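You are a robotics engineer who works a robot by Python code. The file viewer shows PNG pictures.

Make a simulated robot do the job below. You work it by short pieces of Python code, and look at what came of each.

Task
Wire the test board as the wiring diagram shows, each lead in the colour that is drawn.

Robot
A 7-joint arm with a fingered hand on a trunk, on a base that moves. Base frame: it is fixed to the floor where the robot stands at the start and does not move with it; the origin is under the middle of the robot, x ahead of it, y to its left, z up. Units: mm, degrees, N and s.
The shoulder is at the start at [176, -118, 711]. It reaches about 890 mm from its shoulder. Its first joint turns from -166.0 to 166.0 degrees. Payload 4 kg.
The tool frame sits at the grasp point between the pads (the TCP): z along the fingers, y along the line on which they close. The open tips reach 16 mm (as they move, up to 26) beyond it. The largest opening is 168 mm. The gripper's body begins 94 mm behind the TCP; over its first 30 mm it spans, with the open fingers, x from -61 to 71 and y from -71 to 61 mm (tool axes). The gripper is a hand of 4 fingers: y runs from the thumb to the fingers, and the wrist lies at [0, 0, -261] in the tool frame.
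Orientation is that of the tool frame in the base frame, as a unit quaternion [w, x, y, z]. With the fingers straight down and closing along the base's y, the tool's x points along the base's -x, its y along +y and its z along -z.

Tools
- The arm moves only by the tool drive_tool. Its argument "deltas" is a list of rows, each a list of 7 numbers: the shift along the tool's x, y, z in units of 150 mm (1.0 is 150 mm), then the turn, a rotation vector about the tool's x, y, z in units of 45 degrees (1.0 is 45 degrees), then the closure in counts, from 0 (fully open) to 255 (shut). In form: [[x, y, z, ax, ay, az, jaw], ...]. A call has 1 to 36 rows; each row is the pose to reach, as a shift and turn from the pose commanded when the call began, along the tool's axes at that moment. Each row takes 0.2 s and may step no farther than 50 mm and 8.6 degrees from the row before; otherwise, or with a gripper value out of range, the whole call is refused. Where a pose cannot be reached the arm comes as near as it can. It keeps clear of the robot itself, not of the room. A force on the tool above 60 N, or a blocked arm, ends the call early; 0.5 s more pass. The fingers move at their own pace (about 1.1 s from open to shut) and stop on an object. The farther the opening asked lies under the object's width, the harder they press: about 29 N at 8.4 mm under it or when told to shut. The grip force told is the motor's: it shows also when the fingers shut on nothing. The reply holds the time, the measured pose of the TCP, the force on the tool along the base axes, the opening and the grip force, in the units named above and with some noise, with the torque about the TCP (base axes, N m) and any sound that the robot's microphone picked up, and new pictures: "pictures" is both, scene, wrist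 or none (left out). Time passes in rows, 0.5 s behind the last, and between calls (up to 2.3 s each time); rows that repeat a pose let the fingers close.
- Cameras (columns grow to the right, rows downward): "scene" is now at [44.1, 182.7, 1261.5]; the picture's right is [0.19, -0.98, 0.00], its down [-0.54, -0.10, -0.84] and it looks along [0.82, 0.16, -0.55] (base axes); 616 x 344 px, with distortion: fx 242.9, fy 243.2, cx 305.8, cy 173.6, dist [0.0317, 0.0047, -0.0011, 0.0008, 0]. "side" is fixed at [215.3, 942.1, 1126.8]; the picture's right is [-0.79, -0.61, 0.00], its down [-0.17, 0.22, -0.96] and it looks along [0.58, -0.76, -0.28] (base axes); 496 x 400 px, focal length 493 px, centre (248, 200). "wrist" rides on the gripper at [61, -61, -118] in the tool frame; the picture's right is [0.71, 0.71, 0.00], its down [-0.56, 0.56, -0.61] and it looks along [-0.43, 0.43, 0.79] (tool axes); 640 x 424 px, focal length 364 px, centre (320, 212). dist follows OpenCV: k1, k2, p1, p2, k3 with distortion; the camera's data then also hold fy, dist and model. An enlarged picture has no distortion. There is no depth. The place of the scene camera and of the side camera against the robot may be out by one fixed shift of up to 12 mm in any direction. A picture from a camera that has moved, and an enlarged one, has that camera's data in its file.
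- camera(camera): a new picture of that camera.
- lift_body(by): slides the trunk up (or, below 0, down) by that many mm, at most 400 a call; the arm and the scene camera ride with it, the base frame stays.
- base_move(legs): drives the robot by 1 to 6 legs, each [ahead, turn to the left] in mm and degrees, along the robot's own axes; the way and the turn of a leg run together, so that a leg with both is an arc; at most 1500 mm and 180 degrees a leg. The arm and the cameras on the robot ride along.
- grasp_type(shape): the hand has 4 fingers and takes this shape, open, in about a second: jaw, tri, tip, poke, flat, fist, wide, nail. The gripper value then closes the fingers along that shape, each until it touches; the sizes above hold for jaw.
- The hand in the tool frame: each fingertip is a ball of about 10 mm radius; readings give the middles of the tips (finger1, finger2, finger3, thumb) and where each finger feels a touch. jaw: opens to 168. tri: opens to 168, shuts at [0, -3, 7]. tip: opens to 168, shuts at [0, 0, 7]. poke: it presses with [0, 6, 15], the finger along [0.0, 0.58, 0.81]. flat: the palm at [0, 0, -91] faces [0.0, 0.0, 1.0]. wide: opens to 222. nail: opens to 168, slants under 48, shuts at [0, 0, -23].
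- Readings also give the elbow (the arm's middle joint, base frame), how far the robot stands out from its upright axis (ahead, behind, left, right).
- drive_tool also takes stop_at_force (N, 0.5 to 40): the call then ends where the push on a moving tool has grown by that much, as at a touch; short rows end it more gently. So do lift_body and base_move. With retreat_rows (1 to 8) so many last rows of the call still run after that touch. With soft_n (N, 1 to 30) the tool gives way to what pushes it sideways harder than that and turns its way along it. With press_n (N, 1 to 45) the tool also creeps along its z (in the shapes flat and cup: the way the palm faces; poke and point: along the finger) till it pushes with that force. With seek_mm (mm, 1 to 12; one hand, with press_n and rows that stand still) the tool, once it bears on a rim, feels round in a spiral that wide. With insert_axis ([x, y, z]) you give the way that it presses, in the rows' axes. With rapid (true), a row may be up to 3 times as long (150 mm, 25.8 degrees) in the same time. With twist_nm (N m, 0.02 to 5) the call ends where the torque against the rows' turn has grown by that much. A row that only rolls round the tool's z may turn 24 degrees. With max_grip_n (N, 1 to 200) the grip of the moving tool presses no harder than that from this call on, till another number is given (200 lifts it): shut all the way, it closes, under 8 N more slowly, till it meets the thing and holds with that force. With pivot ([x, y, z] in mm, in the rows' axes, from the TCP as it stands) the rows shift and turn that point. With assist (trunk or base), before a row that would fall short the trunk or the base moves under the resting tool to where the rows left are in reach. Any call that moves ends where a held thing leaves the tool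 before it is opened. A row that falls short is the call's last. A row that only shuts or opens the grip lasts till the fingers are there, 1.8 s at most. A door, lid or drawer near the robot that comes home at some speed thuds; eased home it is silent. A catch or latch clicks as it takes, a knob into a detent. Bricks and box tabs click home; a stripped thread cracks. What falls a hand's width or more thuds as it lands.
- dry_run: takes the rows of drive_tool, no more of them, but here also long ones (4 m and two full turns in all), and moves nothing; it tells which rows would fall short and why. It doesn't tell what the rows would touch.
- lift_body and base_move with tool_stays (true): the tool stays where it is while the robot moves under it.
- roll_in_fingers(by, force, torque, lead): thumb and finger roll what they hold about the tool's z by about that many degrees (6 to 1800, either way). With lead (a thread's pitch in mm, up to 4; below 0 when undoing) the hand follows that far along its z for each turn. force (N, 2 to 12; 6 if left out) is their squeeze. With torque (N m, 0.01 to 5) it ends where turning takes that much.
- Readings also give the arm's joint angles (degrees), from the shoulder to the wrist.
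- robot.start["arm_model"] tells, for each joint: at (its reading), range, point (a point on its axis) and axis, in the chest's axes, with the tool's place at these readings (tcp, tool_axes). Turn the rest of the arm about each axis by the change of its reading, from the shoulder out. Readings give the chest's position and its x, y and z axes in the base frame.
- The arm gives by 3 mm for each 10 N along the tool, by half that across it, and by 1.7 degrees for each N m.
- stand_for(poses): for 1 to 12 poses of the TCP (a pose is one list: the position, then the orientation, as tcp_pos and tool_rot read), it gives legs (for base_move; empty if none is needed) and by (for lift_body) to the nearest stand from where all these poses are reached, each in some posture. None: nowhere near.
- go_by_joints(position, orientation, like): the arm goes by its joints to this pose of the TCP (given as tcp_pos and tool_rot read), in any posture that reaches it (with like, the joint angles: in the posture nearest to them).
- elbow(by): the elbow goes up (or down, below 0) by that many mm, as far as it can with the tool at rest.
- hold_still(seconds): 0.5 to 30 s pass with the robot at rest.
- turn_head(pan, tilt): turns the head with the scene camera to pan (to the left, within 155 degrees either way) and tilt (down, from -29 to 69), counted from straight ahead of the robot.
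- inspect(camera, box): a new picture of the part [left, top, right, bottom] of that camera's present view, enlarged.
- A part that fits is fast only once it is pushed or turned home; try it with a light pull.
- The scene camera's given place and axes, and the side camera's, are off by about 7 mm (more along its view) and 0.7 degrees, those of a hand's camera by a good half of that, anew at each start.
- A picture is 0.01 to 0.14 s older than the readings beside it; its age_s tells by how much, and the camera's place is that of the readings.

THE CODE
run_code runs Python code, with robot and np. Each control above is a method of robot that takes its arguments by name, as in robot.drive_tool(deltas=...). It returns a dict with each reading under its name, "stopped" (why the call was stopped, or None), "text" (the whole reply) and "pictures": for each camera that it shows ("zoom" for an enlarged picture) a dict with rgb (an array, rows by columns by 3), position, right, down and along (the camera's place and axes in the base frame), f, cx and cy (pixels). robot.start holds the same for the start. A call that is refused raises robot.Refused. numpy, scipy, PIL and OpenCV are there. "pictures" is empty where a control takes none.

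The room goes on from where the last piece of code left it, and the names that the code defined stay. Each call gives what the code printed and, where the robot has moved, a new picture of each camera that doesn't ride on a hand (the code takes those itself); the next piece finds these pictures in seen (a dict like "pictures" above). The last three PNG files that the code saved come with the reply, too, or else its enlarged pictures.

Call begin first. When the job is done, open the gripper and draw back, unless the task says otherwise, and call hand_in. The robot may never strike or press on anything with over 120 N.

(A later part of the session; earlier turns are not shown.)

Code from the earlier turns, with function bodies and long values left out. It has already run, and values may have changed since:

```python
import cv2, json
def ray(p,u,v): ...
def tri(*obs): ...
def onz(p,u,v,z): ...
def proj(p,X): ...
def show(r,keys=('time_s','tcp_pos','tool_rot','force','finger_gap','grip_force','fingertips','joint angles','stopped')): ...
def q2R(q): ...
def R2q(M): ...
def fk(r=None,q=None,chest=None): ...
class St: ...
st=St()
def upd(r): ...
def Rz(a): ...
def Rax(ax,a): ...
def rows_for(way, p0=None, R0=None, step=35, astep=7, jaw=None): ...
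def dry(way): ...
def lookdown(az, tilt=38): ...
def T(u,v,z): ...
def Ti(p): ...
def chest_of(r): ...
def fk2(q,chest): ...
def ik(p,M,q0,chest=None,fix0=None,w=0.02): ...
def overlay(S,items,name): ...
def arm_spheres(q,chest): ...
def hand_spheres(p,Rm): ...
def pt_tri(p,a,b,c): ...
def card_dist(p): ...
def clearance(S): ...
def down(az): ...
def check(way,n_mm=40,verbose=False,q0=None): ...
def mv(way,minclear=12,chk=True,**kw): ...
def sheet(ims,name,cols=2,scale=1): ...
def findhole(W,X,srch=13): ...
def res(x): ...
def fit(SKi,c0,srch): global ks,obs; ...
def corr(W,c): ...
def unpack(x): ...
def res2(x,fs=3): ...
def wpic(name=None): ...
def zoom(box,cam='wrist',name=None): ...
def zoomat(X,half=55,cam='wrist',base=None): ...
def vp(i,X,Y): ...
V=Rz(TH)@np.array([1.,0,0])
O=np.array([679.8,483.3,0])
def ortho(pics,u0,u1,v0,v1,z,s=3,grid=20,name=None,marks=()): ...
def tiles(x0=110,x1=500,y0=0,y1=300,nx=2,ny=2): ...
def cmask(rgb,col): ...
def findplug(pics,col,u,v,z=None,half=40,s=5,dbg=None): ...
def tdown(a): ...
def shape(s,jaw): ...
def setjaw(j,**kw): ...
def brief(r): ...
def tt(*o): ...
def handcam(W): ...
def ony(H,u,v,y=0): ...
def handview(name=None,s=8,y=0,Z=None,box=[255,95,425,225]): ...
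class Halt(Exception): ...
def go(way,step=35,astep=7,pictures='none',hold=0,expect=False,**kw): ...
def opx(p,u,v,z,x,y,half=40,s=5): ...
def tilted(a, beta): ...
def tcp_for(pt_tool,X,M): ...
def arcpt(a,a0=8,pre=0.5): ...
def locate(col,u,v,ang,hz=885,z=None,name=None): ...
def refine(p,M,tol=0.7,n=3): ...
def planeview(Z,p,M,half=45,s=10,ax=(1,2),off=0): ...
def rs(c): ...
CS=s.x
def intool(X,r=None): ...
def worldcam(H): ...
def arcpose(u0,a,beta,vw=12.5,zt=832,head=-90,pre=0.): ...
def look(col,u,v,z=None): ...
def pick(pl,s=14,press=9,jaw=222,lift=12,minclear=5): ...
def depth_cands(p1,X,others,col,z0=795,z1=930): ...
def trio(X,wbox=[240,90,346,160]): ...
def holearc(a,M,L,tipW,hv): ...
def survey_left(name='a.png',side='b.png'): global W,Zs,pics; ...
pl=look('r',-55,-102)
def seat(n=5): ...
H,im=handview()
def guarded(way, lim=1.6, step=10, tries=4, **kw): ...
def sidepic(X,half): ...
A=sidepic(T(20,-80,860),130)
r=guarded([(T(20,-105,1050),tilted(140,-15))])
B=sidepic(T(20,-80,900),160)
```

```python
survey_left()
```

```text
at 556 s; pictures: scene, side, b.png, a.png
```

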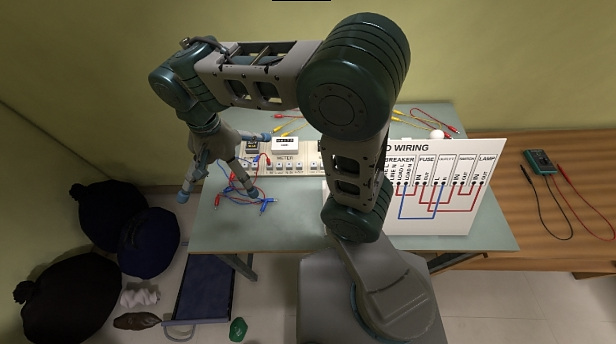

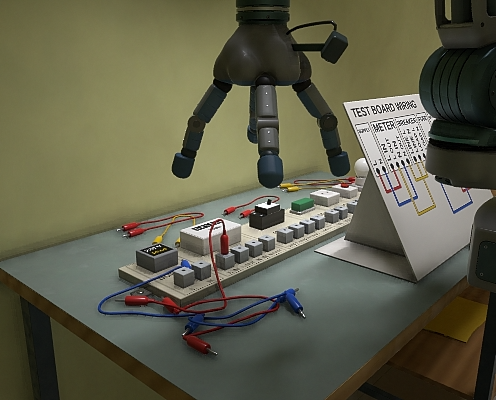

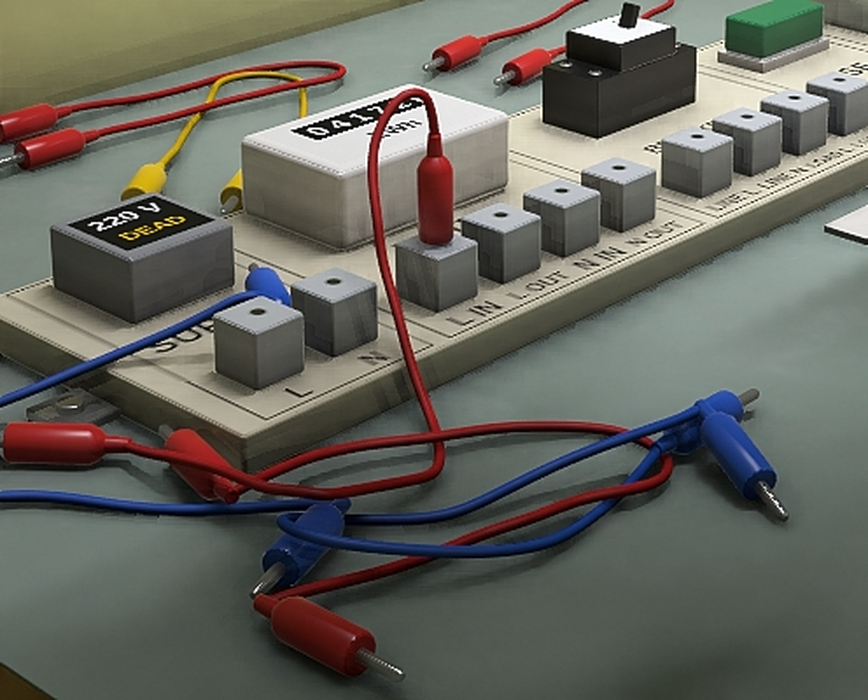

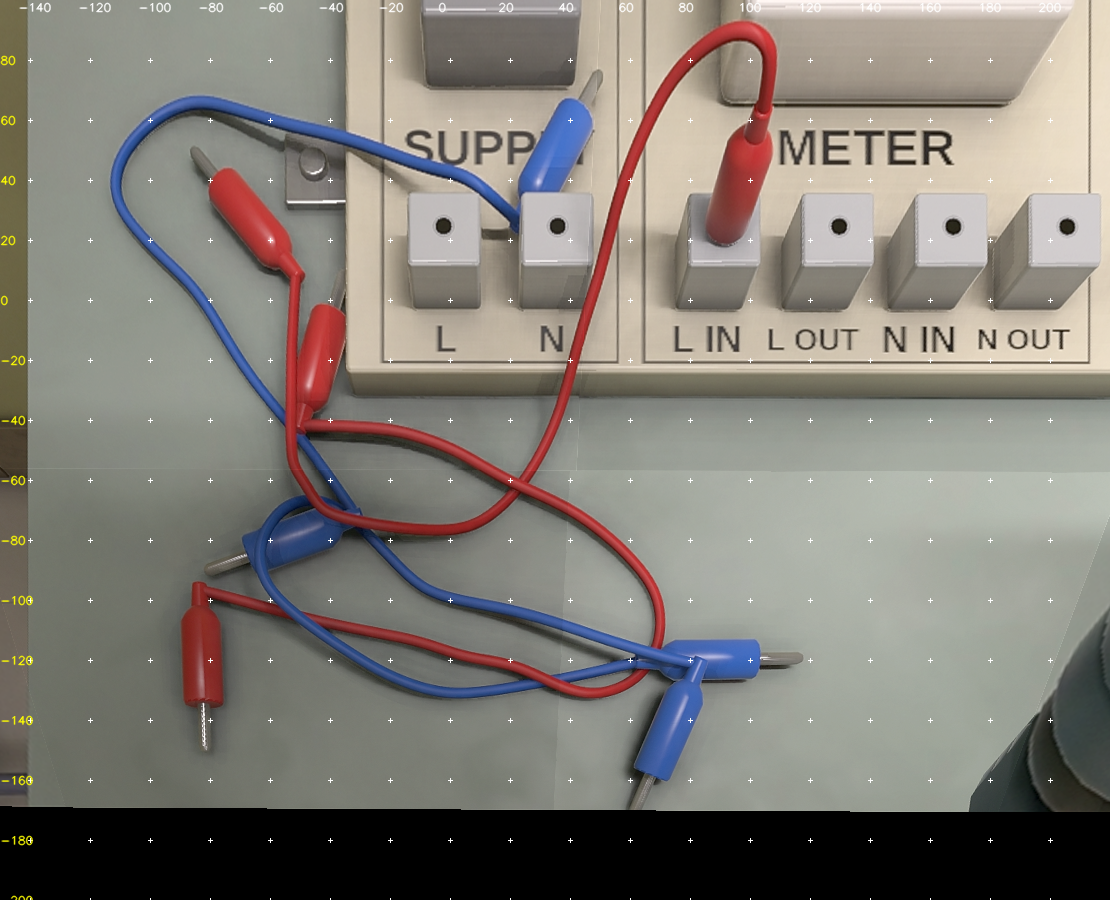

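```python
def vdrag(G,ang,path,f=4):
    M=tdown(ang)
    r=mv([(T(*G,max(860,min(st.p[2],900))),M,246),(T(*G,836),M,246)],hold=1,max_grip_n=200,minclear=5);refine(T(*G,836),M,1,1)
    r=go([(T(*G,812),M)],step=3,stop_at_force=2.5,expect=True);brief(r)
    z=st.p[2]
    r=go([(T(u,v,z),tdown(a)) for u,v,a in path],step=6,astep=5,press_n=f);brief(r)
    r=go([(st.p+[0,0,50],None)],step=15)
r=mv([(T(-83,-118,950),tdown(272),246)])
vdrag((-83,-118),272,[(-83,-150,272),(-75,-185,272)])
r=mv([(T(-60,-175,930),None,0)],hold=1);W=wpic();Zs=sidepic(T(-60,-150,810),70);sheet([W,Zs],'b.png')
```

```text
t 561.6 tcp [ -82.3 -117.7  819.8] F [-0.2, -1.0, 1.6] gap 6.3 grip 0.1 tips [0.8, 12.4, 5.8] [-0.6, -11.5, 7.8] touch [None, None, None, [0.6, -6.9, 11.7]] 
t 564.5 tcp [ -75.8 -184.5  819.7] F [1.6, 0.2, 2.3] gap 6.6 grip 0.1 tips [-0.5, 12.6, 6.8] [0.2, -12.9, 6.8] touch [None, [0.1, 6.3, 9.3], None, [0.2, -5.8, 9.7]]
at 567 s; pictures: scene, side, b.png
```

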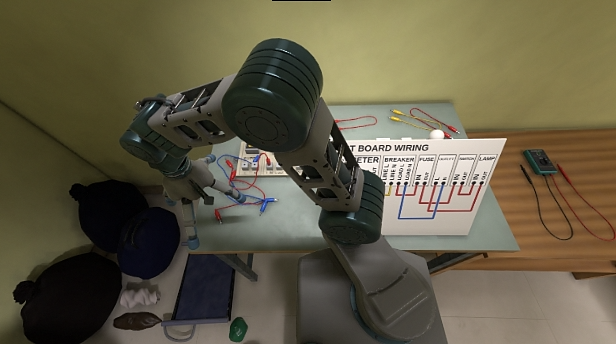

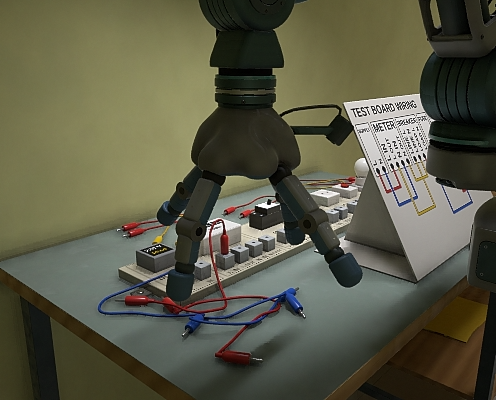

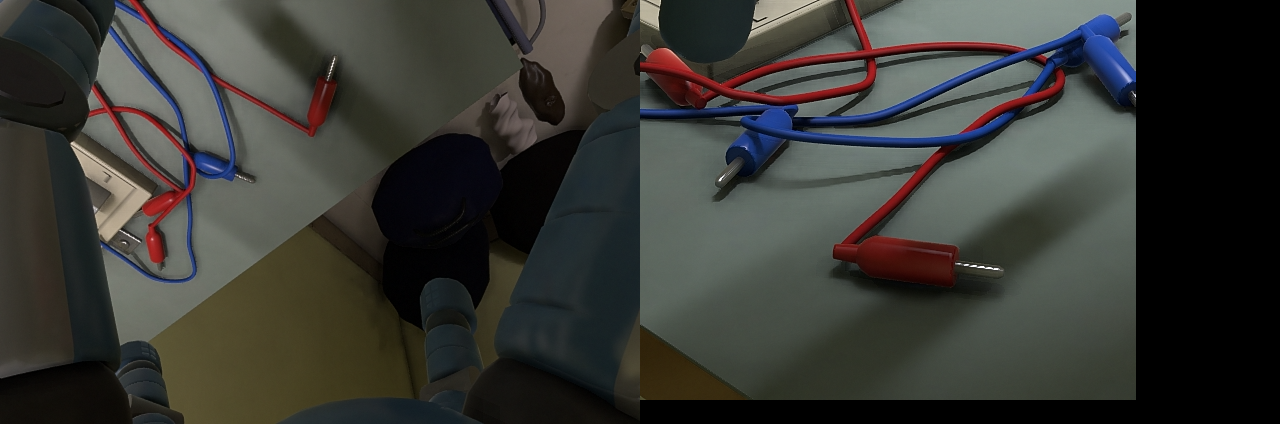

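```python
pl=look('r',-68,-185)
ortho([pl['W']],-150,120,-260,-60,806,s=3,name='a.png')
```

```text
F [ -59.  -185.9] ang -59.8 w 13.0
at 567 s; pictures: a.png
```

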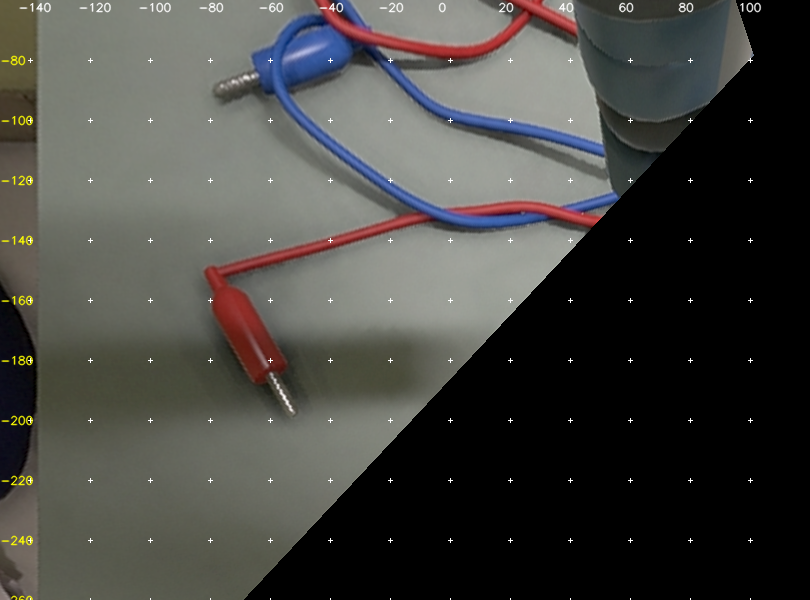

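```python
r=mv([(T(74,-142,930),tdown(248),150),(T(74,-142,890),None)],hold=2)
W=wpic();Zp=zoomat(T(74,-142,809),70,base=W)
ortho([W,Zp],20,130,-190,-90,809,s=5,grid=10,name='a.png')
```

```text
at 569 s; pictures: scene, side, a.png
```

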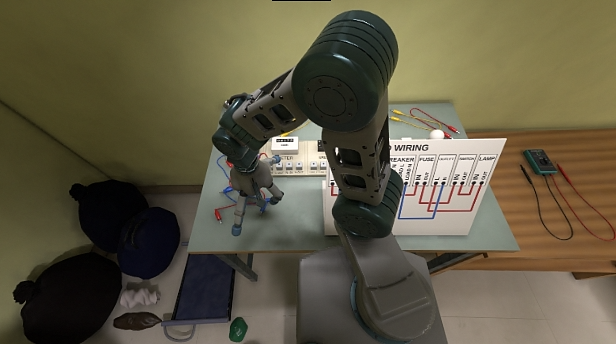

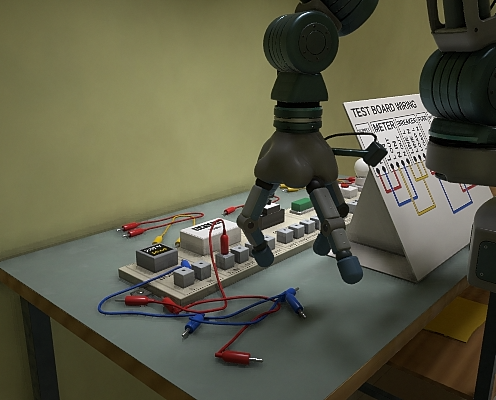

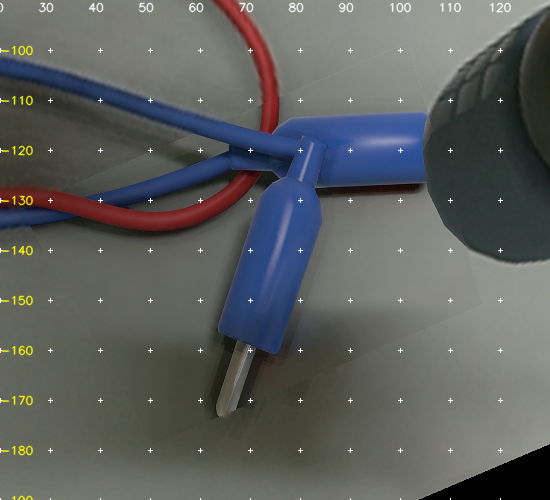

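```python
pl=dict(F=np.array([69.8,-158.2]),ang=-106.,d=np.array([np.cos(np.radians(-106)),np.sin(np.radians(-106))]))
r=pick(pl,s=13,jaw=224)
r=setjaw(255,max_grip_n=18,n=5);seat()
H,im=handview('b.png')
```

```text
t 574.6 tcp [  73.3 -146.5  817.5] F [0.18, 0.92, 7.54] gap 21.1 grip 0.0 tips [-0.1, 19.8, 7.0] [-0.9, -18.7, 7.3] touch [None, [0.7, 20.8, 17.6], None, [0.8, -19.1, 18.2]] 
t 577.9 tcp [  73.2 -145.9  829.3] F [0.2, 0.5, 0.4] gap 10.0 grip 4.8 tips [-0.1, 14.5, 5.9] [0.3, -11.5, 6.8] touch [None, [1.3, 7.5, 6.0], None, [-1.6, -4.6, 6.0]] 
contact [0.1 2.2 5.8] tips [-0.5  1.9  5.7] rel [0.6 0.3 0.1] grip 17.7 F [-0.26, 0.11, -0.1]
at 582 s; pictures: scene, side, b.png
```

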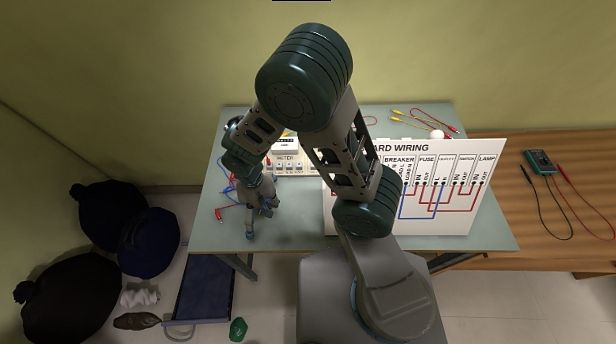

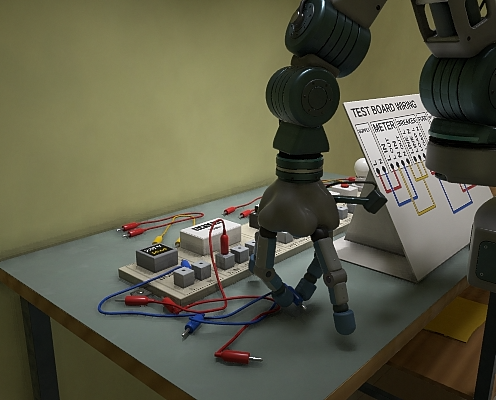

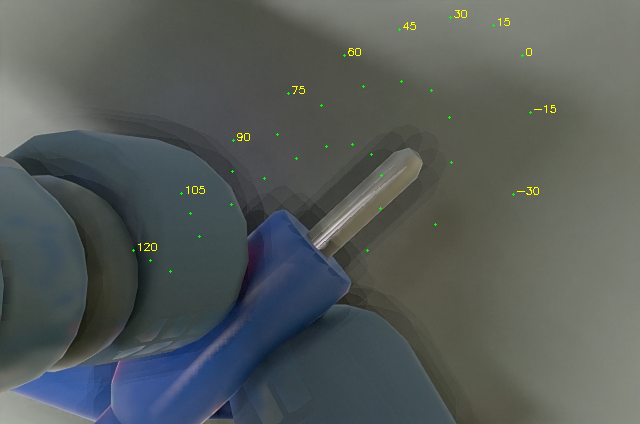

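```python
def guarded(way,lim=2.5,real=1.5,step=12,tries=4,**kw):
    if kw.pop('chk',True):
        c=check(way)
        if c['clear'][0]<kw.pop('minclear',10) or c['err']>3: raise RuntimeError(str(c))
    kw.pop('minclear',None)
    for w in way:
        for t in range(tries):
            n=len(rows_for([w],step=step)[0]);r=go([w],step=step if n<=36 else step*n/34,stop_at_force=lim,expect=True,**kw)
            if not r['stopped']: break
            r=upd(robot.hold_still(seconds=0.8));f=np.linalg.norm(r['mean force'])
            if f>real: brief(r);raise Halt('real force %.1f'%f)
    return st.r
r=guarded([(T(60,-135,880),None),(T(10,-110,970),tdown(200)),(T(10,-110,1060),tilted(140,-15))]);brief(r);A=sidepic(T(20,-80,900),160)
r=guarded([(T(25,-115,1160),tilted(110,-28))]);brief(r);B=sidepic(T(20,-80,920),170)
sheet([A,B],'b.png',scale=1.4)
```

```text
t 593.1 tcp [  11.4 -110.3 1058.4] F [-0.1, 0.4, 0.0] gap 9.8 grip 17.5 tips [-0.1, 14.6, 6.2] [0.2, -10.1, 6.4] touch [None, [-0.1, 7.6, 5.4], None, [0.1, -5.4, 5.9]] 
t 598.6 tcp [  23.3 -114.  1160. ] F [-0.8, 1.1, -1.0] gap 9.8 grip 17.9 tips [-0.1, 14.6, 6.2] [0.2, -10.1, 6.4] touch [None, [0.2, 7.5, 5.2], None, [0.2, -5.6, 5.7]]
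at 599 s; pictures: scene, side, b.png
```

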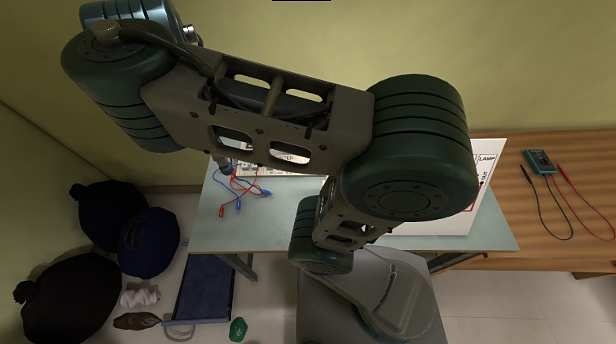

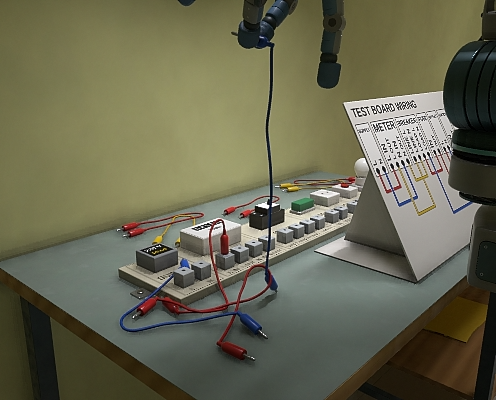

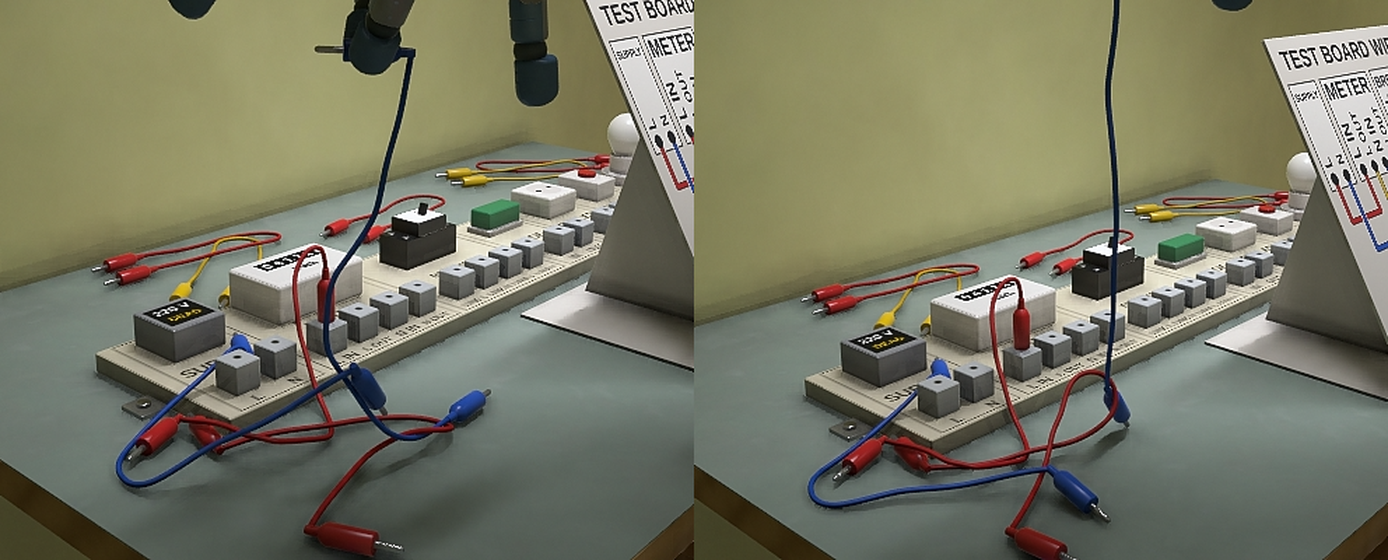

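```python
r=guarded([(T(35,-95,1215),tilted(110,-35))]);brief(r);A=sidepic(T(20,-80,870),130)
r=guarded([(T(45,-80,1270),tilted(110,-42))]);brief(r);B=sidepic(T(20,-80,870),130)
sheet([A,B],'b.png',scale=1.4)
```

```text
t 601.7 tcp [  36.9  -94.2 1214.4] F [0.0, -0.8, -0.2] gap 10.1 grip 17.8 tips [-0.1, 14.6, 6.2] [0.2, -10.1, 6.4] touch [None, [0.5, 8.4, 5.7], None, [0.4, -4.9, 6.5]] 
t 605.1 tcp [  44.6  -83.9 1271.5] F [0.2, 0.6, -0.1] gap 10.1 grip 17.9 tips [-0.1, 14.6, 6.2] [0.2, -10.1, 6.4] touch [None, [0.3, 7.1, 5.9], None, [0.3, -4.7, 5.2]]
at 606 s; pictures: scene, side, b.png
```

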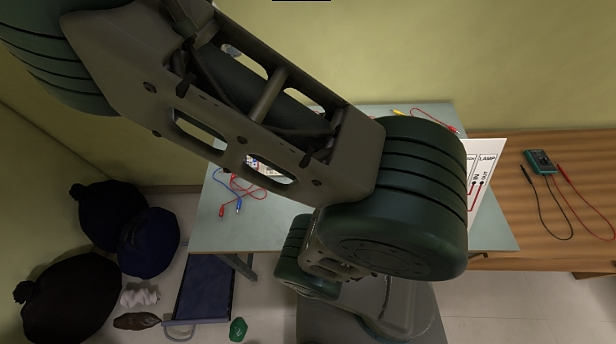

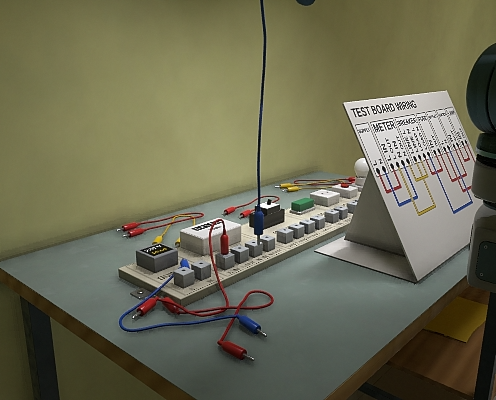

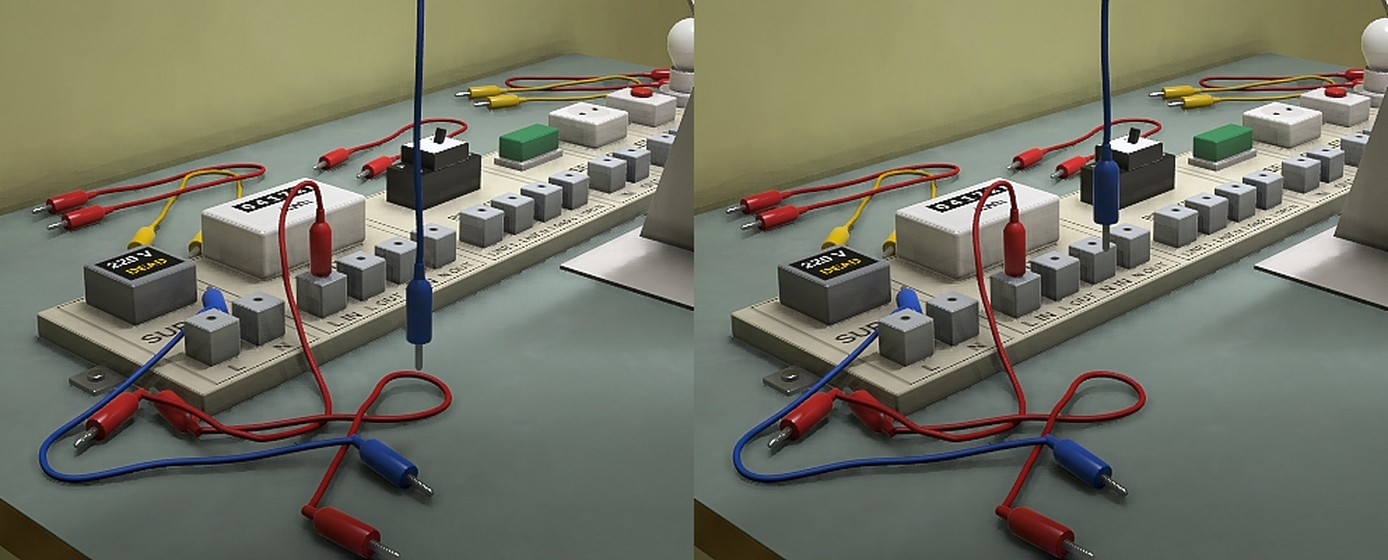

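```python
M=st.R.copy();tail=M@np.array([-28,2,-1.]);print(Ti(O+tail))
def hang_at(u,v,z,M): return T(u,v,z)-M@np.array([-28,2,-1.])   # TCP for the tail at u,v,z
M1=tilted(110,-35)
r=guarded([(hang_at(125,-110,1250,M1),M1),(hang_at(125,-110,1195,M1),M1)],step=10);upd(robot.hold_still(seconds=1.5));A=sidepic(T(130,-100,850),100)
r=guarded([(hang_at(135,-110,1180,M1),M1),(hang_at(215,-110,1135,M1),M1)],step=8);B=sidepic(T(130,-100,850),100)
sheet([A,B],'b.png',scale=1.2)
```

```text
[  9.1 -19.5 -18. ]
at 621 s; pictures: scene, side, b.png
```

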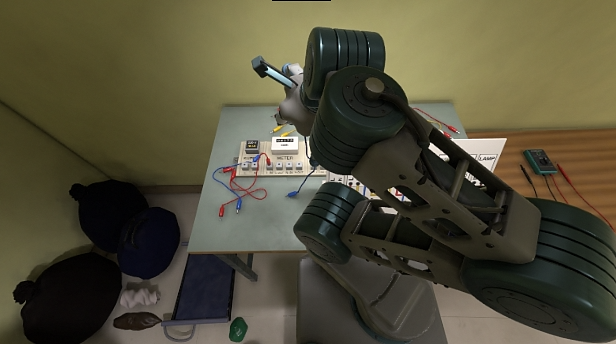

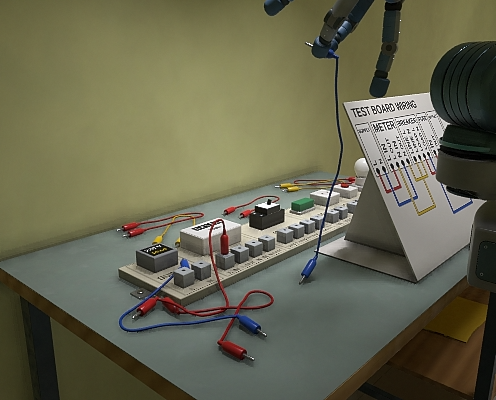

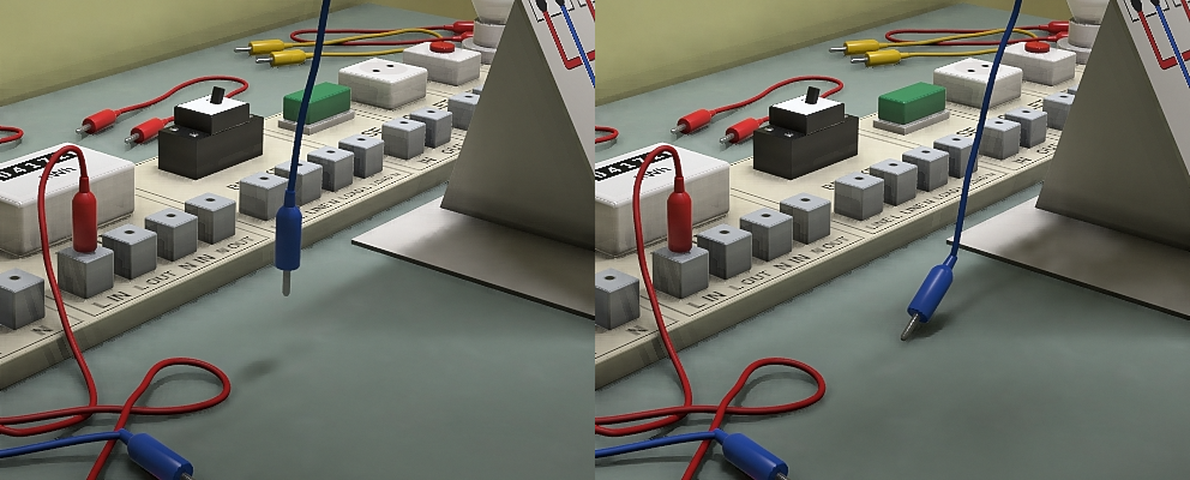

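```python
print(Ti(st.p), st.jaw)
```

```text
[ 205.6  -87.9 1149.7] 255
at 621 s; pictures: none, as the robot has not moved
```

```python
from PIL import Image
a=robot.camera(camera='side')['pictures']['side'];b=robot.camera(camera='scene')['pictures']['scene']
Image.fromarray(a['rgb']).resize((992,800),Image.LANCZOS).save('a.png');Image.fromarray(b['rgb']).resize((1232,688),Image.LANCZOS).save('b.png')
```

```text
at 621 s; pictures: a.png, b.png
```

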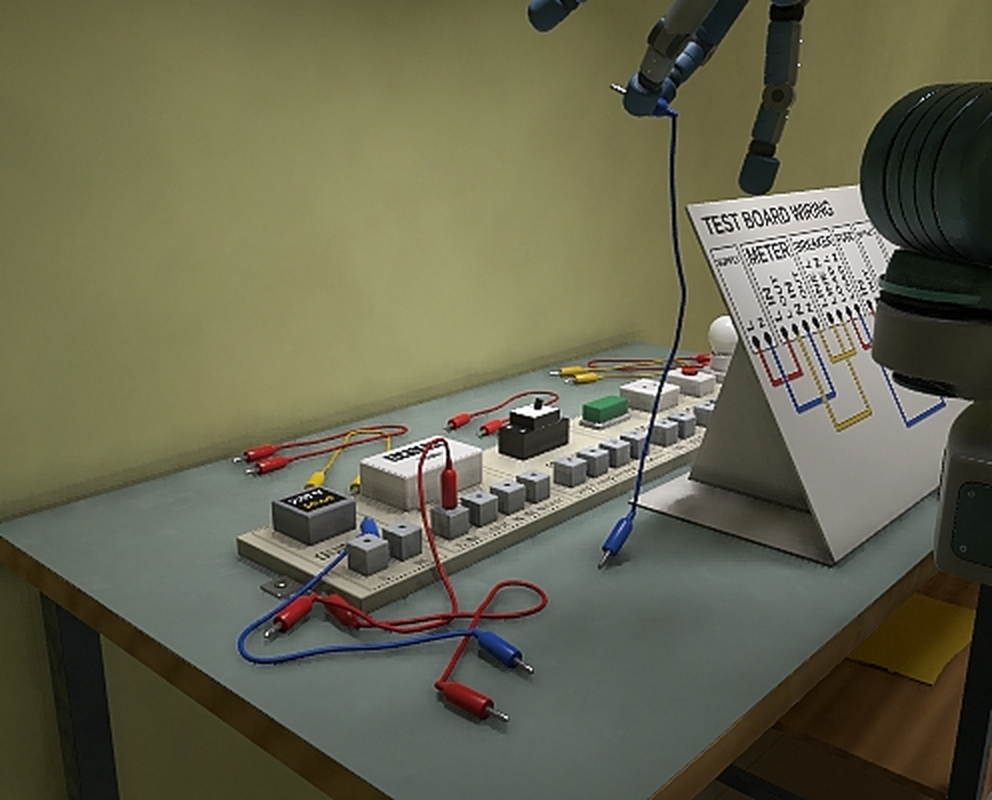

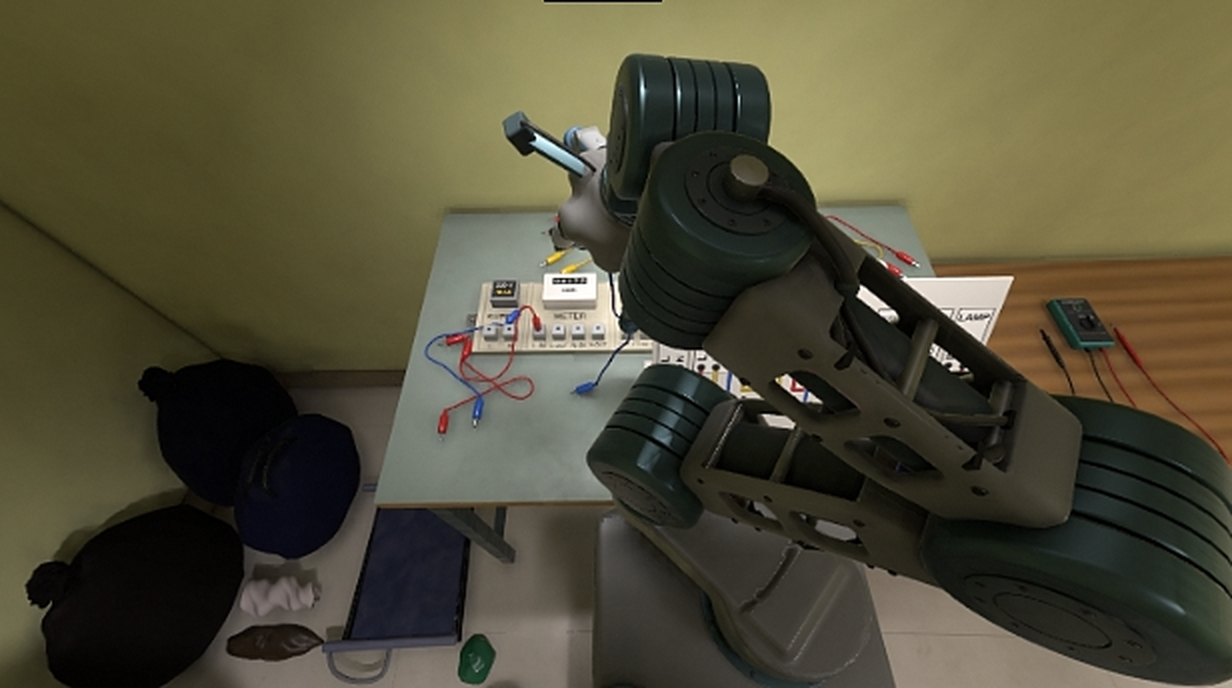

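```python
import time;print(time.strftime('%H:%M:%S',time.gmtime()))
way=[(T(175,-30,1115),tilted(120,-20)),(T(150,45,1040),tdown(150)),(T(160,55,1000),tdown(210)),(T(187,45,940),tdown(270))]
print(check(way))
r=mv(way[:2],step=22,astep=5);r=mv(way[2:],step=22,astep=6,hold=1)
print(seat(3));print(st.r['fingertips'],st.r['joint angles'])
H,im=handview();W=wpic();sheet([im,W],'a.png')
Zs=sidepic(T(150,-30,860),90);Image.fromarray(Zs['rgb']).resize((868,700),Image.LANCZOS).save('b.png')
```

```text
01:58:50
{'clear': (2, 'outer-card'), 'err': np.float64(0.0), 'lim': 16, 'q': [6.0, -42.0, 17.0, 108.0, -0.0, 54.0, -54.0]}
Traceback (most recent call last):
  File "code111", line 5, in <module>
    r=mv(way[:2],step=22,astep=5);r=mv(way[2:],step=22,astep=6,hold=1)
  File "code18", line 18, in mv
    if c['clear'][0]<minclear or c['err']>3: raise RuntimeError(str(c))
                                             ^^^^^^^^^^^^^^^^^^^^^^^^^^
RuntimeError: {'clear': (2, 'outer-card'), 'err': np.float64(0.0), 'lim': 16, 'q': [-13.0, -21.0, 9.0, 99.0, -0.0, 72.0, 64.0]}
at 621 s; pictures: none, as the robot has not moved
```

```python
print(clearance(arm_spheres(np.array(st.r['joint angles']),chest_of(st.r))))
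way=[(T(150,-70,1140),tilted(110,-35)),(T(130,0,1090),tilted(115,-15)),(T(130,50,1040),tdown(150)),(T(150,60,1000),tdown(210)),(T(187,45,940),tdown(270))]
for k in range(1,6): print(check(way[:k]))
```

```text
(103, 'link0-card')
{'clear': (102, 'link0-card'), 'err': np.float64(0.0), 'lim': 13, 'q': [-47.0, -16.0, -46.0, 134.0, 46.0, 57.0, 87.0]}
{'clear': (69, 'link0-card'), 'err': np.float64(0.0), 'lim': 13, 'q': [-24.0, -16.0, -14.0, 115.0, 9.0, 64.0, 97.0]}
{'clear': (34, 'outer-card'), 'err': np.float64(0.0), 'lim': 13, 'q': [-18.0, -16.0, 11.0, 96.0, -0.0, 73.0, 64.0]}
{'clear': (34, 'outer-card'), 'err': np.float64(0.0), 'lim': 13, 'q': [-8.0, -27.0, 15.0, 99.0, -0.0, 66.0, 4.0]}
{'clear': (21, 'cam-card'), 'err': np.float64(0.0), 'lim': 13, 'q': [4.0, -39.0, 17.0, 110.0, -0.0, 54.0, -55.0]}
at 621 s; pictures: none, as the robot has not moved
```

```python
way[-1]=(T(180,50,930),tdown(270))
r=mv(way[:3],step=22,astep=5);r=mv(way[3:],step=22,astep=6,hold=1)
print(seat(3));print(st.r['fingertips'],st.r['joint angles'])
H,im=handview();W=wpic();sheet([im,W],'a.png')
Zs=sidepic(T(150,-30,860),90);Image.fromarray(Zs['rgb']).resize((868,700),Image.LANCZOS).save('b.png')
```

```text
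contact [-0.1  1.1  6. ] tips [0.1 2.2 6.3] rel [-0.1 -1.1 -0.3] grip 18.1 F [0.16, -0.08, 0.12]
(array([-0.1,  1.1,  6. ]), array([0.1, 2.2, 6.3]))
[[97.1, 0.3, 4.6], [-0.1, 14.6, 6.2], [-96.3, 0.3, 5.3], [0.2, -10.1, 6.4]] [4.4, -40.5, 19.6, 107.2, 0.0, 53.5, -54.4]
at 631 s; pictures: scene, side, a.png, b.png
```

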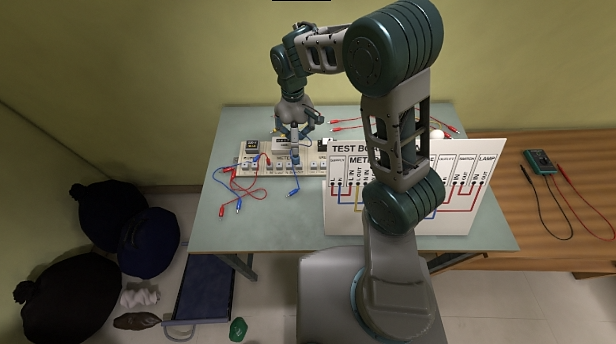

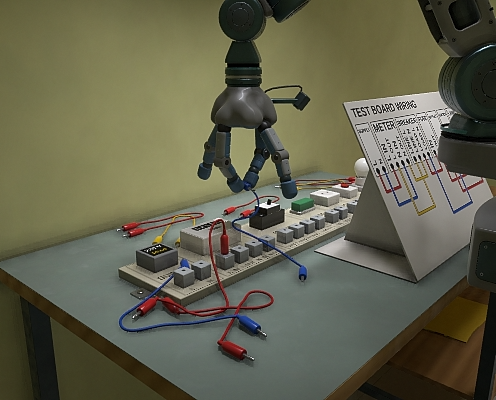

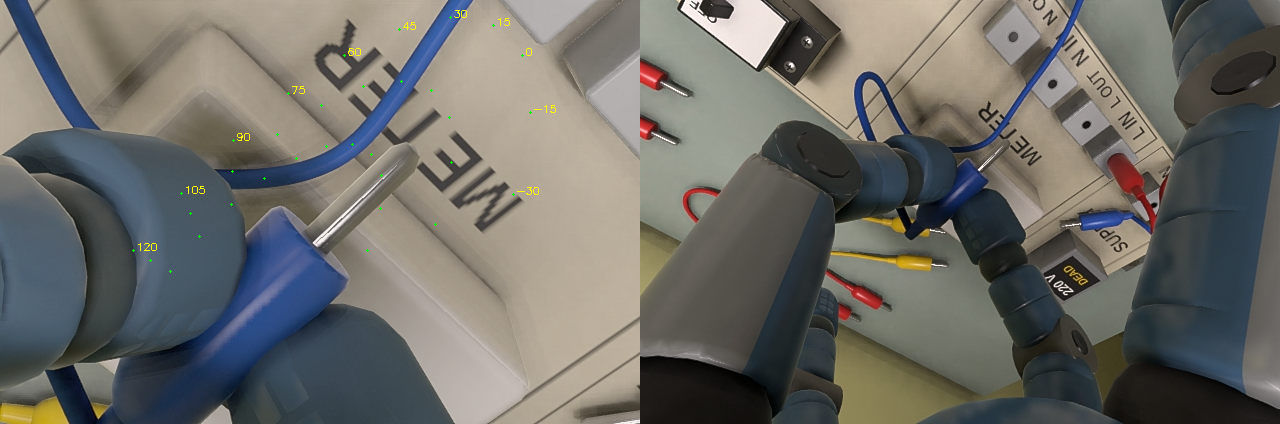

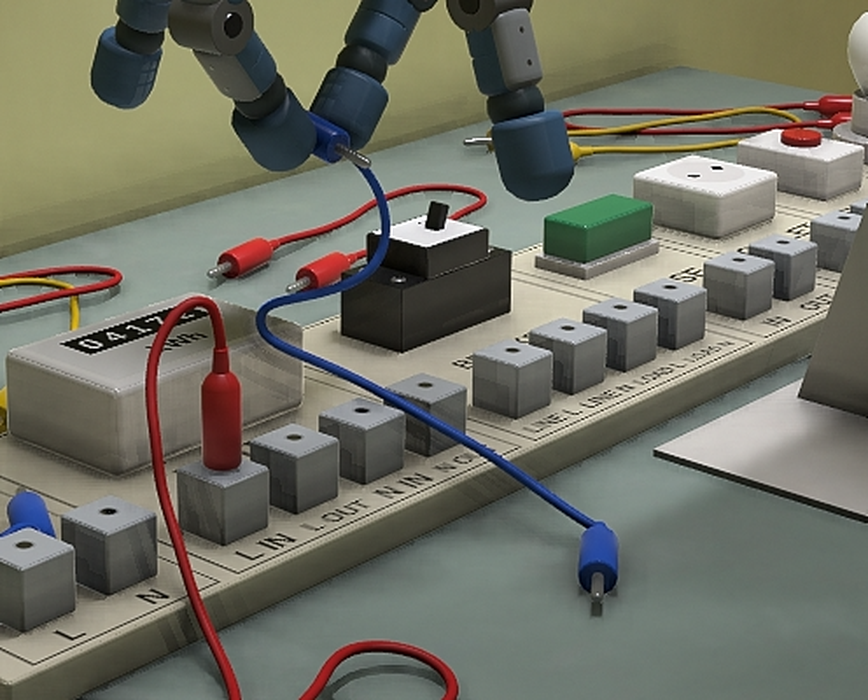

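```python
for y in (1,2.2):
    tp=ony(H,405,156,y);fc=ony(H,319,246,y);d=tp-fc;print(y,tp,fc,np.linalg.norm(d),np.degrees(np.arctan2(d[2],d[0])),np.linalg.norm((tp-[0,0,6])[[0,2]]))
Pp=np.array([0,2.0,6.]);Ltip=28.
for u0 in(187.2,237.6):
    w=[arcpose(u0,30,15,pre=-4),arcpose(u0,60,7),arcpose(u0,90,0)];w=[(w[0][0]+[0,0,45],w[0][1])]+w;print(u0,check(w),[Ti(x[0]) for x in w])
```

```text
1 [27.9  1.  11.1] [14.2  1.   7.4] 14.222940722167579 15.053299205071736 28.404032421431598
2.2 [27.3  2.2 13.7] [13.2  2.2  9.9] 14.525894707396118 15.053299205071715 28.328225494302814
187.2 {'clear': (11, 'cam-card'), 'err': np.float64(0.0), 'lim': 19, 'q': [6.0, -45.0, 22.0, 119.0, -0.0, 39.0, -51.0]} [array([189.2,  39.2, 896.8]), array([189.2,  39.2, 851.8]), array([189.2,  25.8, 862.2]), array([189.2,  12.5, 866. ])]
237.6 {'clear': (11, 'cam-card'), 'err': np.float64(0.0), 'lim': 14, 'q': [11.0, -45.0, 19.0, 124.0, -0.0, 37.0, -56.0]} [array([239.6,  39.2, 896.8]), array([239.6,  39.2, 851.8]), array([239.6,  25.8, 862.2]), array([239.6,  12.5, 866. ])]
at 631 s; pictures: none, as the robot has not moved
```

```python
u0=234.
p0,M0=arcpose(u0,30,15,pre=-4)
r=mv([(T(u0+2,46,885),tdown(270)),(p0+[0,0,12],M0)],step=15,astep=5,minclear=8)
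r=guarded([(p0,M0)],step=6,minclear=8);refine(p0,M0,0.8,2);brief(st.r)
r=setjaw(255,max_grip_n=8,n=4);brief(r)
for A in [(30,35,40,45),(50,55,60,65),(70,75,80,85,90)]:
    r=go([arcpose(u0,a,15-25*(a-30)/60) for a in A],step=3,astep=3,hold=2,stop_at_force=14,expect=True);brief(r)
    if r['stopped'] or r['finger_gap']<2: break
H,im=handview();W=wpic();sheet([im,W],'a.png')
Zs=sidepic(T(u0,10,850),45);Image.fromarray(Zs['rgb']).resize((744,600),Image.LANCZOS).save('b.png')
```

```text
clearance now (22, 'neck-card')
t 634.8 tcp [235.7  38.8 850.4] F [-0.4, 0.0, 0.3] gap 10.1 grip 17.7 tips [-0.1, 14.6, 6.2] [0.2, -10.1, 6.4] touch [None, [-0.6, 6.5, 5.9], None, [0.4, -4.9, 5.5]] 
t 636.2 tcp [235.8  38.9 850.4] F [-0.25, 0.01, -0.17] gap 9.7 grip 8.3 tips [0.1, 12.8, 5.3] [0.2, -13.1, 6.8] touch [None, [0.2, 6.3, 5.9], None, [0.1, -5.9, 6.3]] 
t 637.8 tcp [235.9  32.3 859.5] F [1.81, 0.16, -0.47] gap 9.8 grip 8.1 tips [0.1, 12.8, 5.3] [0.2, -13.1, 6.8] touch [None, [0.3, 6.0, 5.8], None, [-0.3, -5.8, 6.1]] 
t 639.5 tcp [237.5  23.2 863. ] F [0.9, 0.38, -0.02] gap 9.6 grip 3.9 tips [0.6, 12.8, 5.8] [-0.1, -11.5, 6.0] touch [None, [-1.3, 7.4, 6.3], None, [-2.1, -4.2, 6.3]] 
t 641.1 tcp [234.3  14.  866.2] F [0.31, 0.25, 0.28] gap 9.1 grip 3.7 tips [-0.7, 11.9, 4.9] [0.1, -10.6, 5.3] touch [None, [-2.9, 5.9, 5.8], None, [-3.0, -3.2, 6.2]]
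at 641 s; pictures: scene, side, a.png, b.png
```

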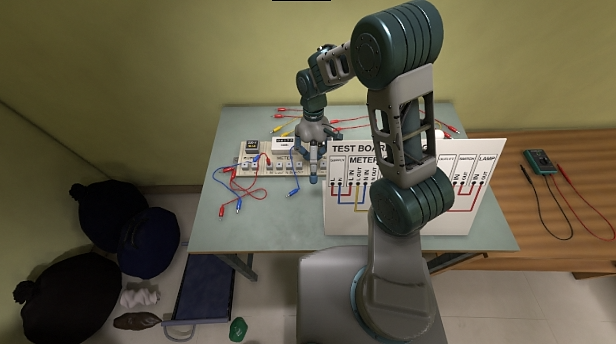

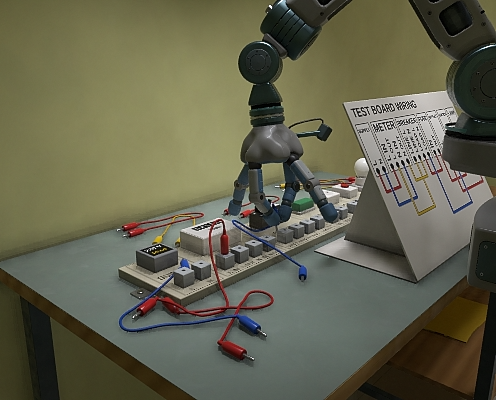

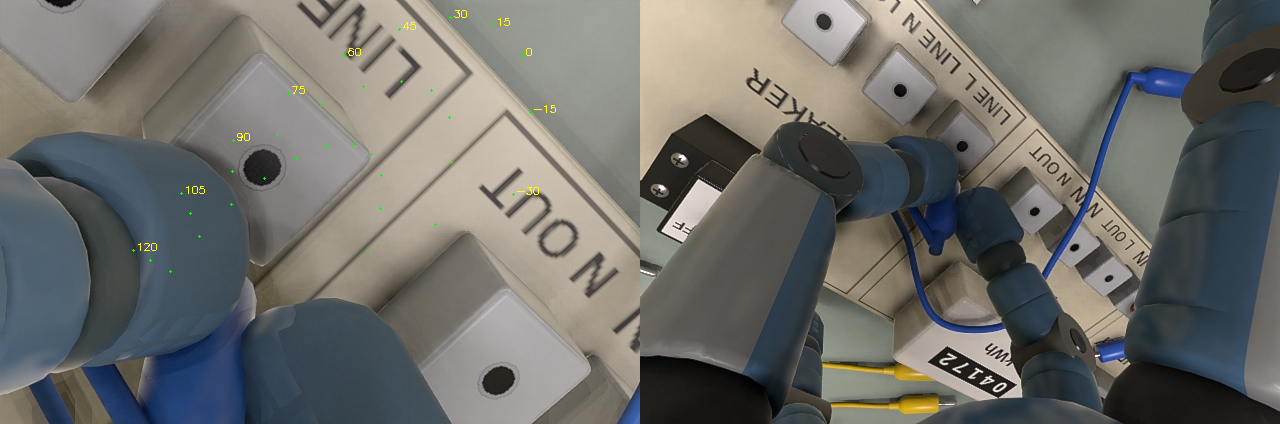

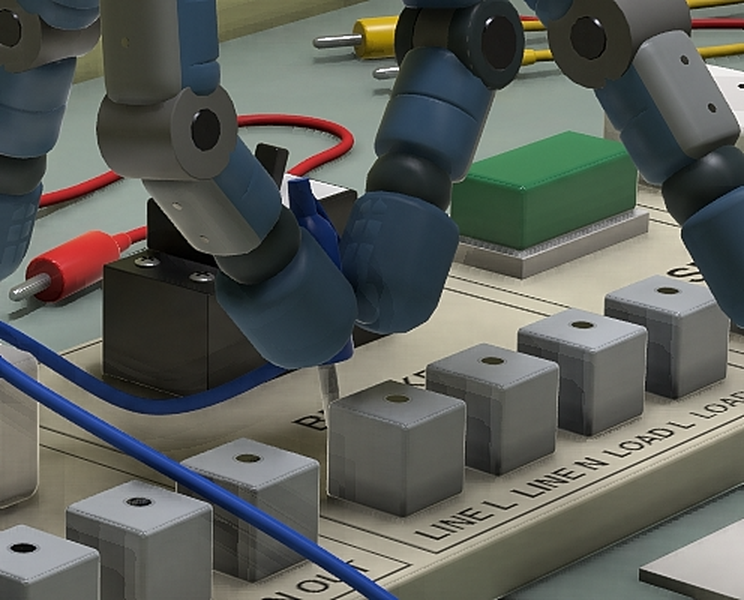

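```python
p=st.p.copy();M=tilted(270,-10)
r=go([(p+V*2,M),(p+V*2+[0,0,10],M)],step=2.5,hold=1);brief(r)
seat(2)
H,im=handview(box=[255,120,385,260]);
Zs=sidepic(T(u0,15,865),30);sheet([im,cv2.resize(Zs['rgb'],None,fx=1.06,fy=1.06)],'a.png');print(im.shape,Zs['rgb'].shape)
```

```text
t 642.4 tcp [234.9  15.1 876.7] F [0.0, -0.4, 0.0] gap 9.1 grip 3.1 tips [-0.7, 11.9, 4.9] [0.1, -10.6, 5.3] touch [None, [-3.2, 5.8, 6.1], None, [-3.0, -2.7, 6.0]] 
contact [-3.   1.2  6.1] tips [-0.3  0.7  5.1] rel [-2.7  0.5  1. ] grip 3.6 F [-0.08, 0.0, 0.12]
(424, 640, 3) (400, 496, 3)
at 643 s; pictures: scene, side, a.png
```

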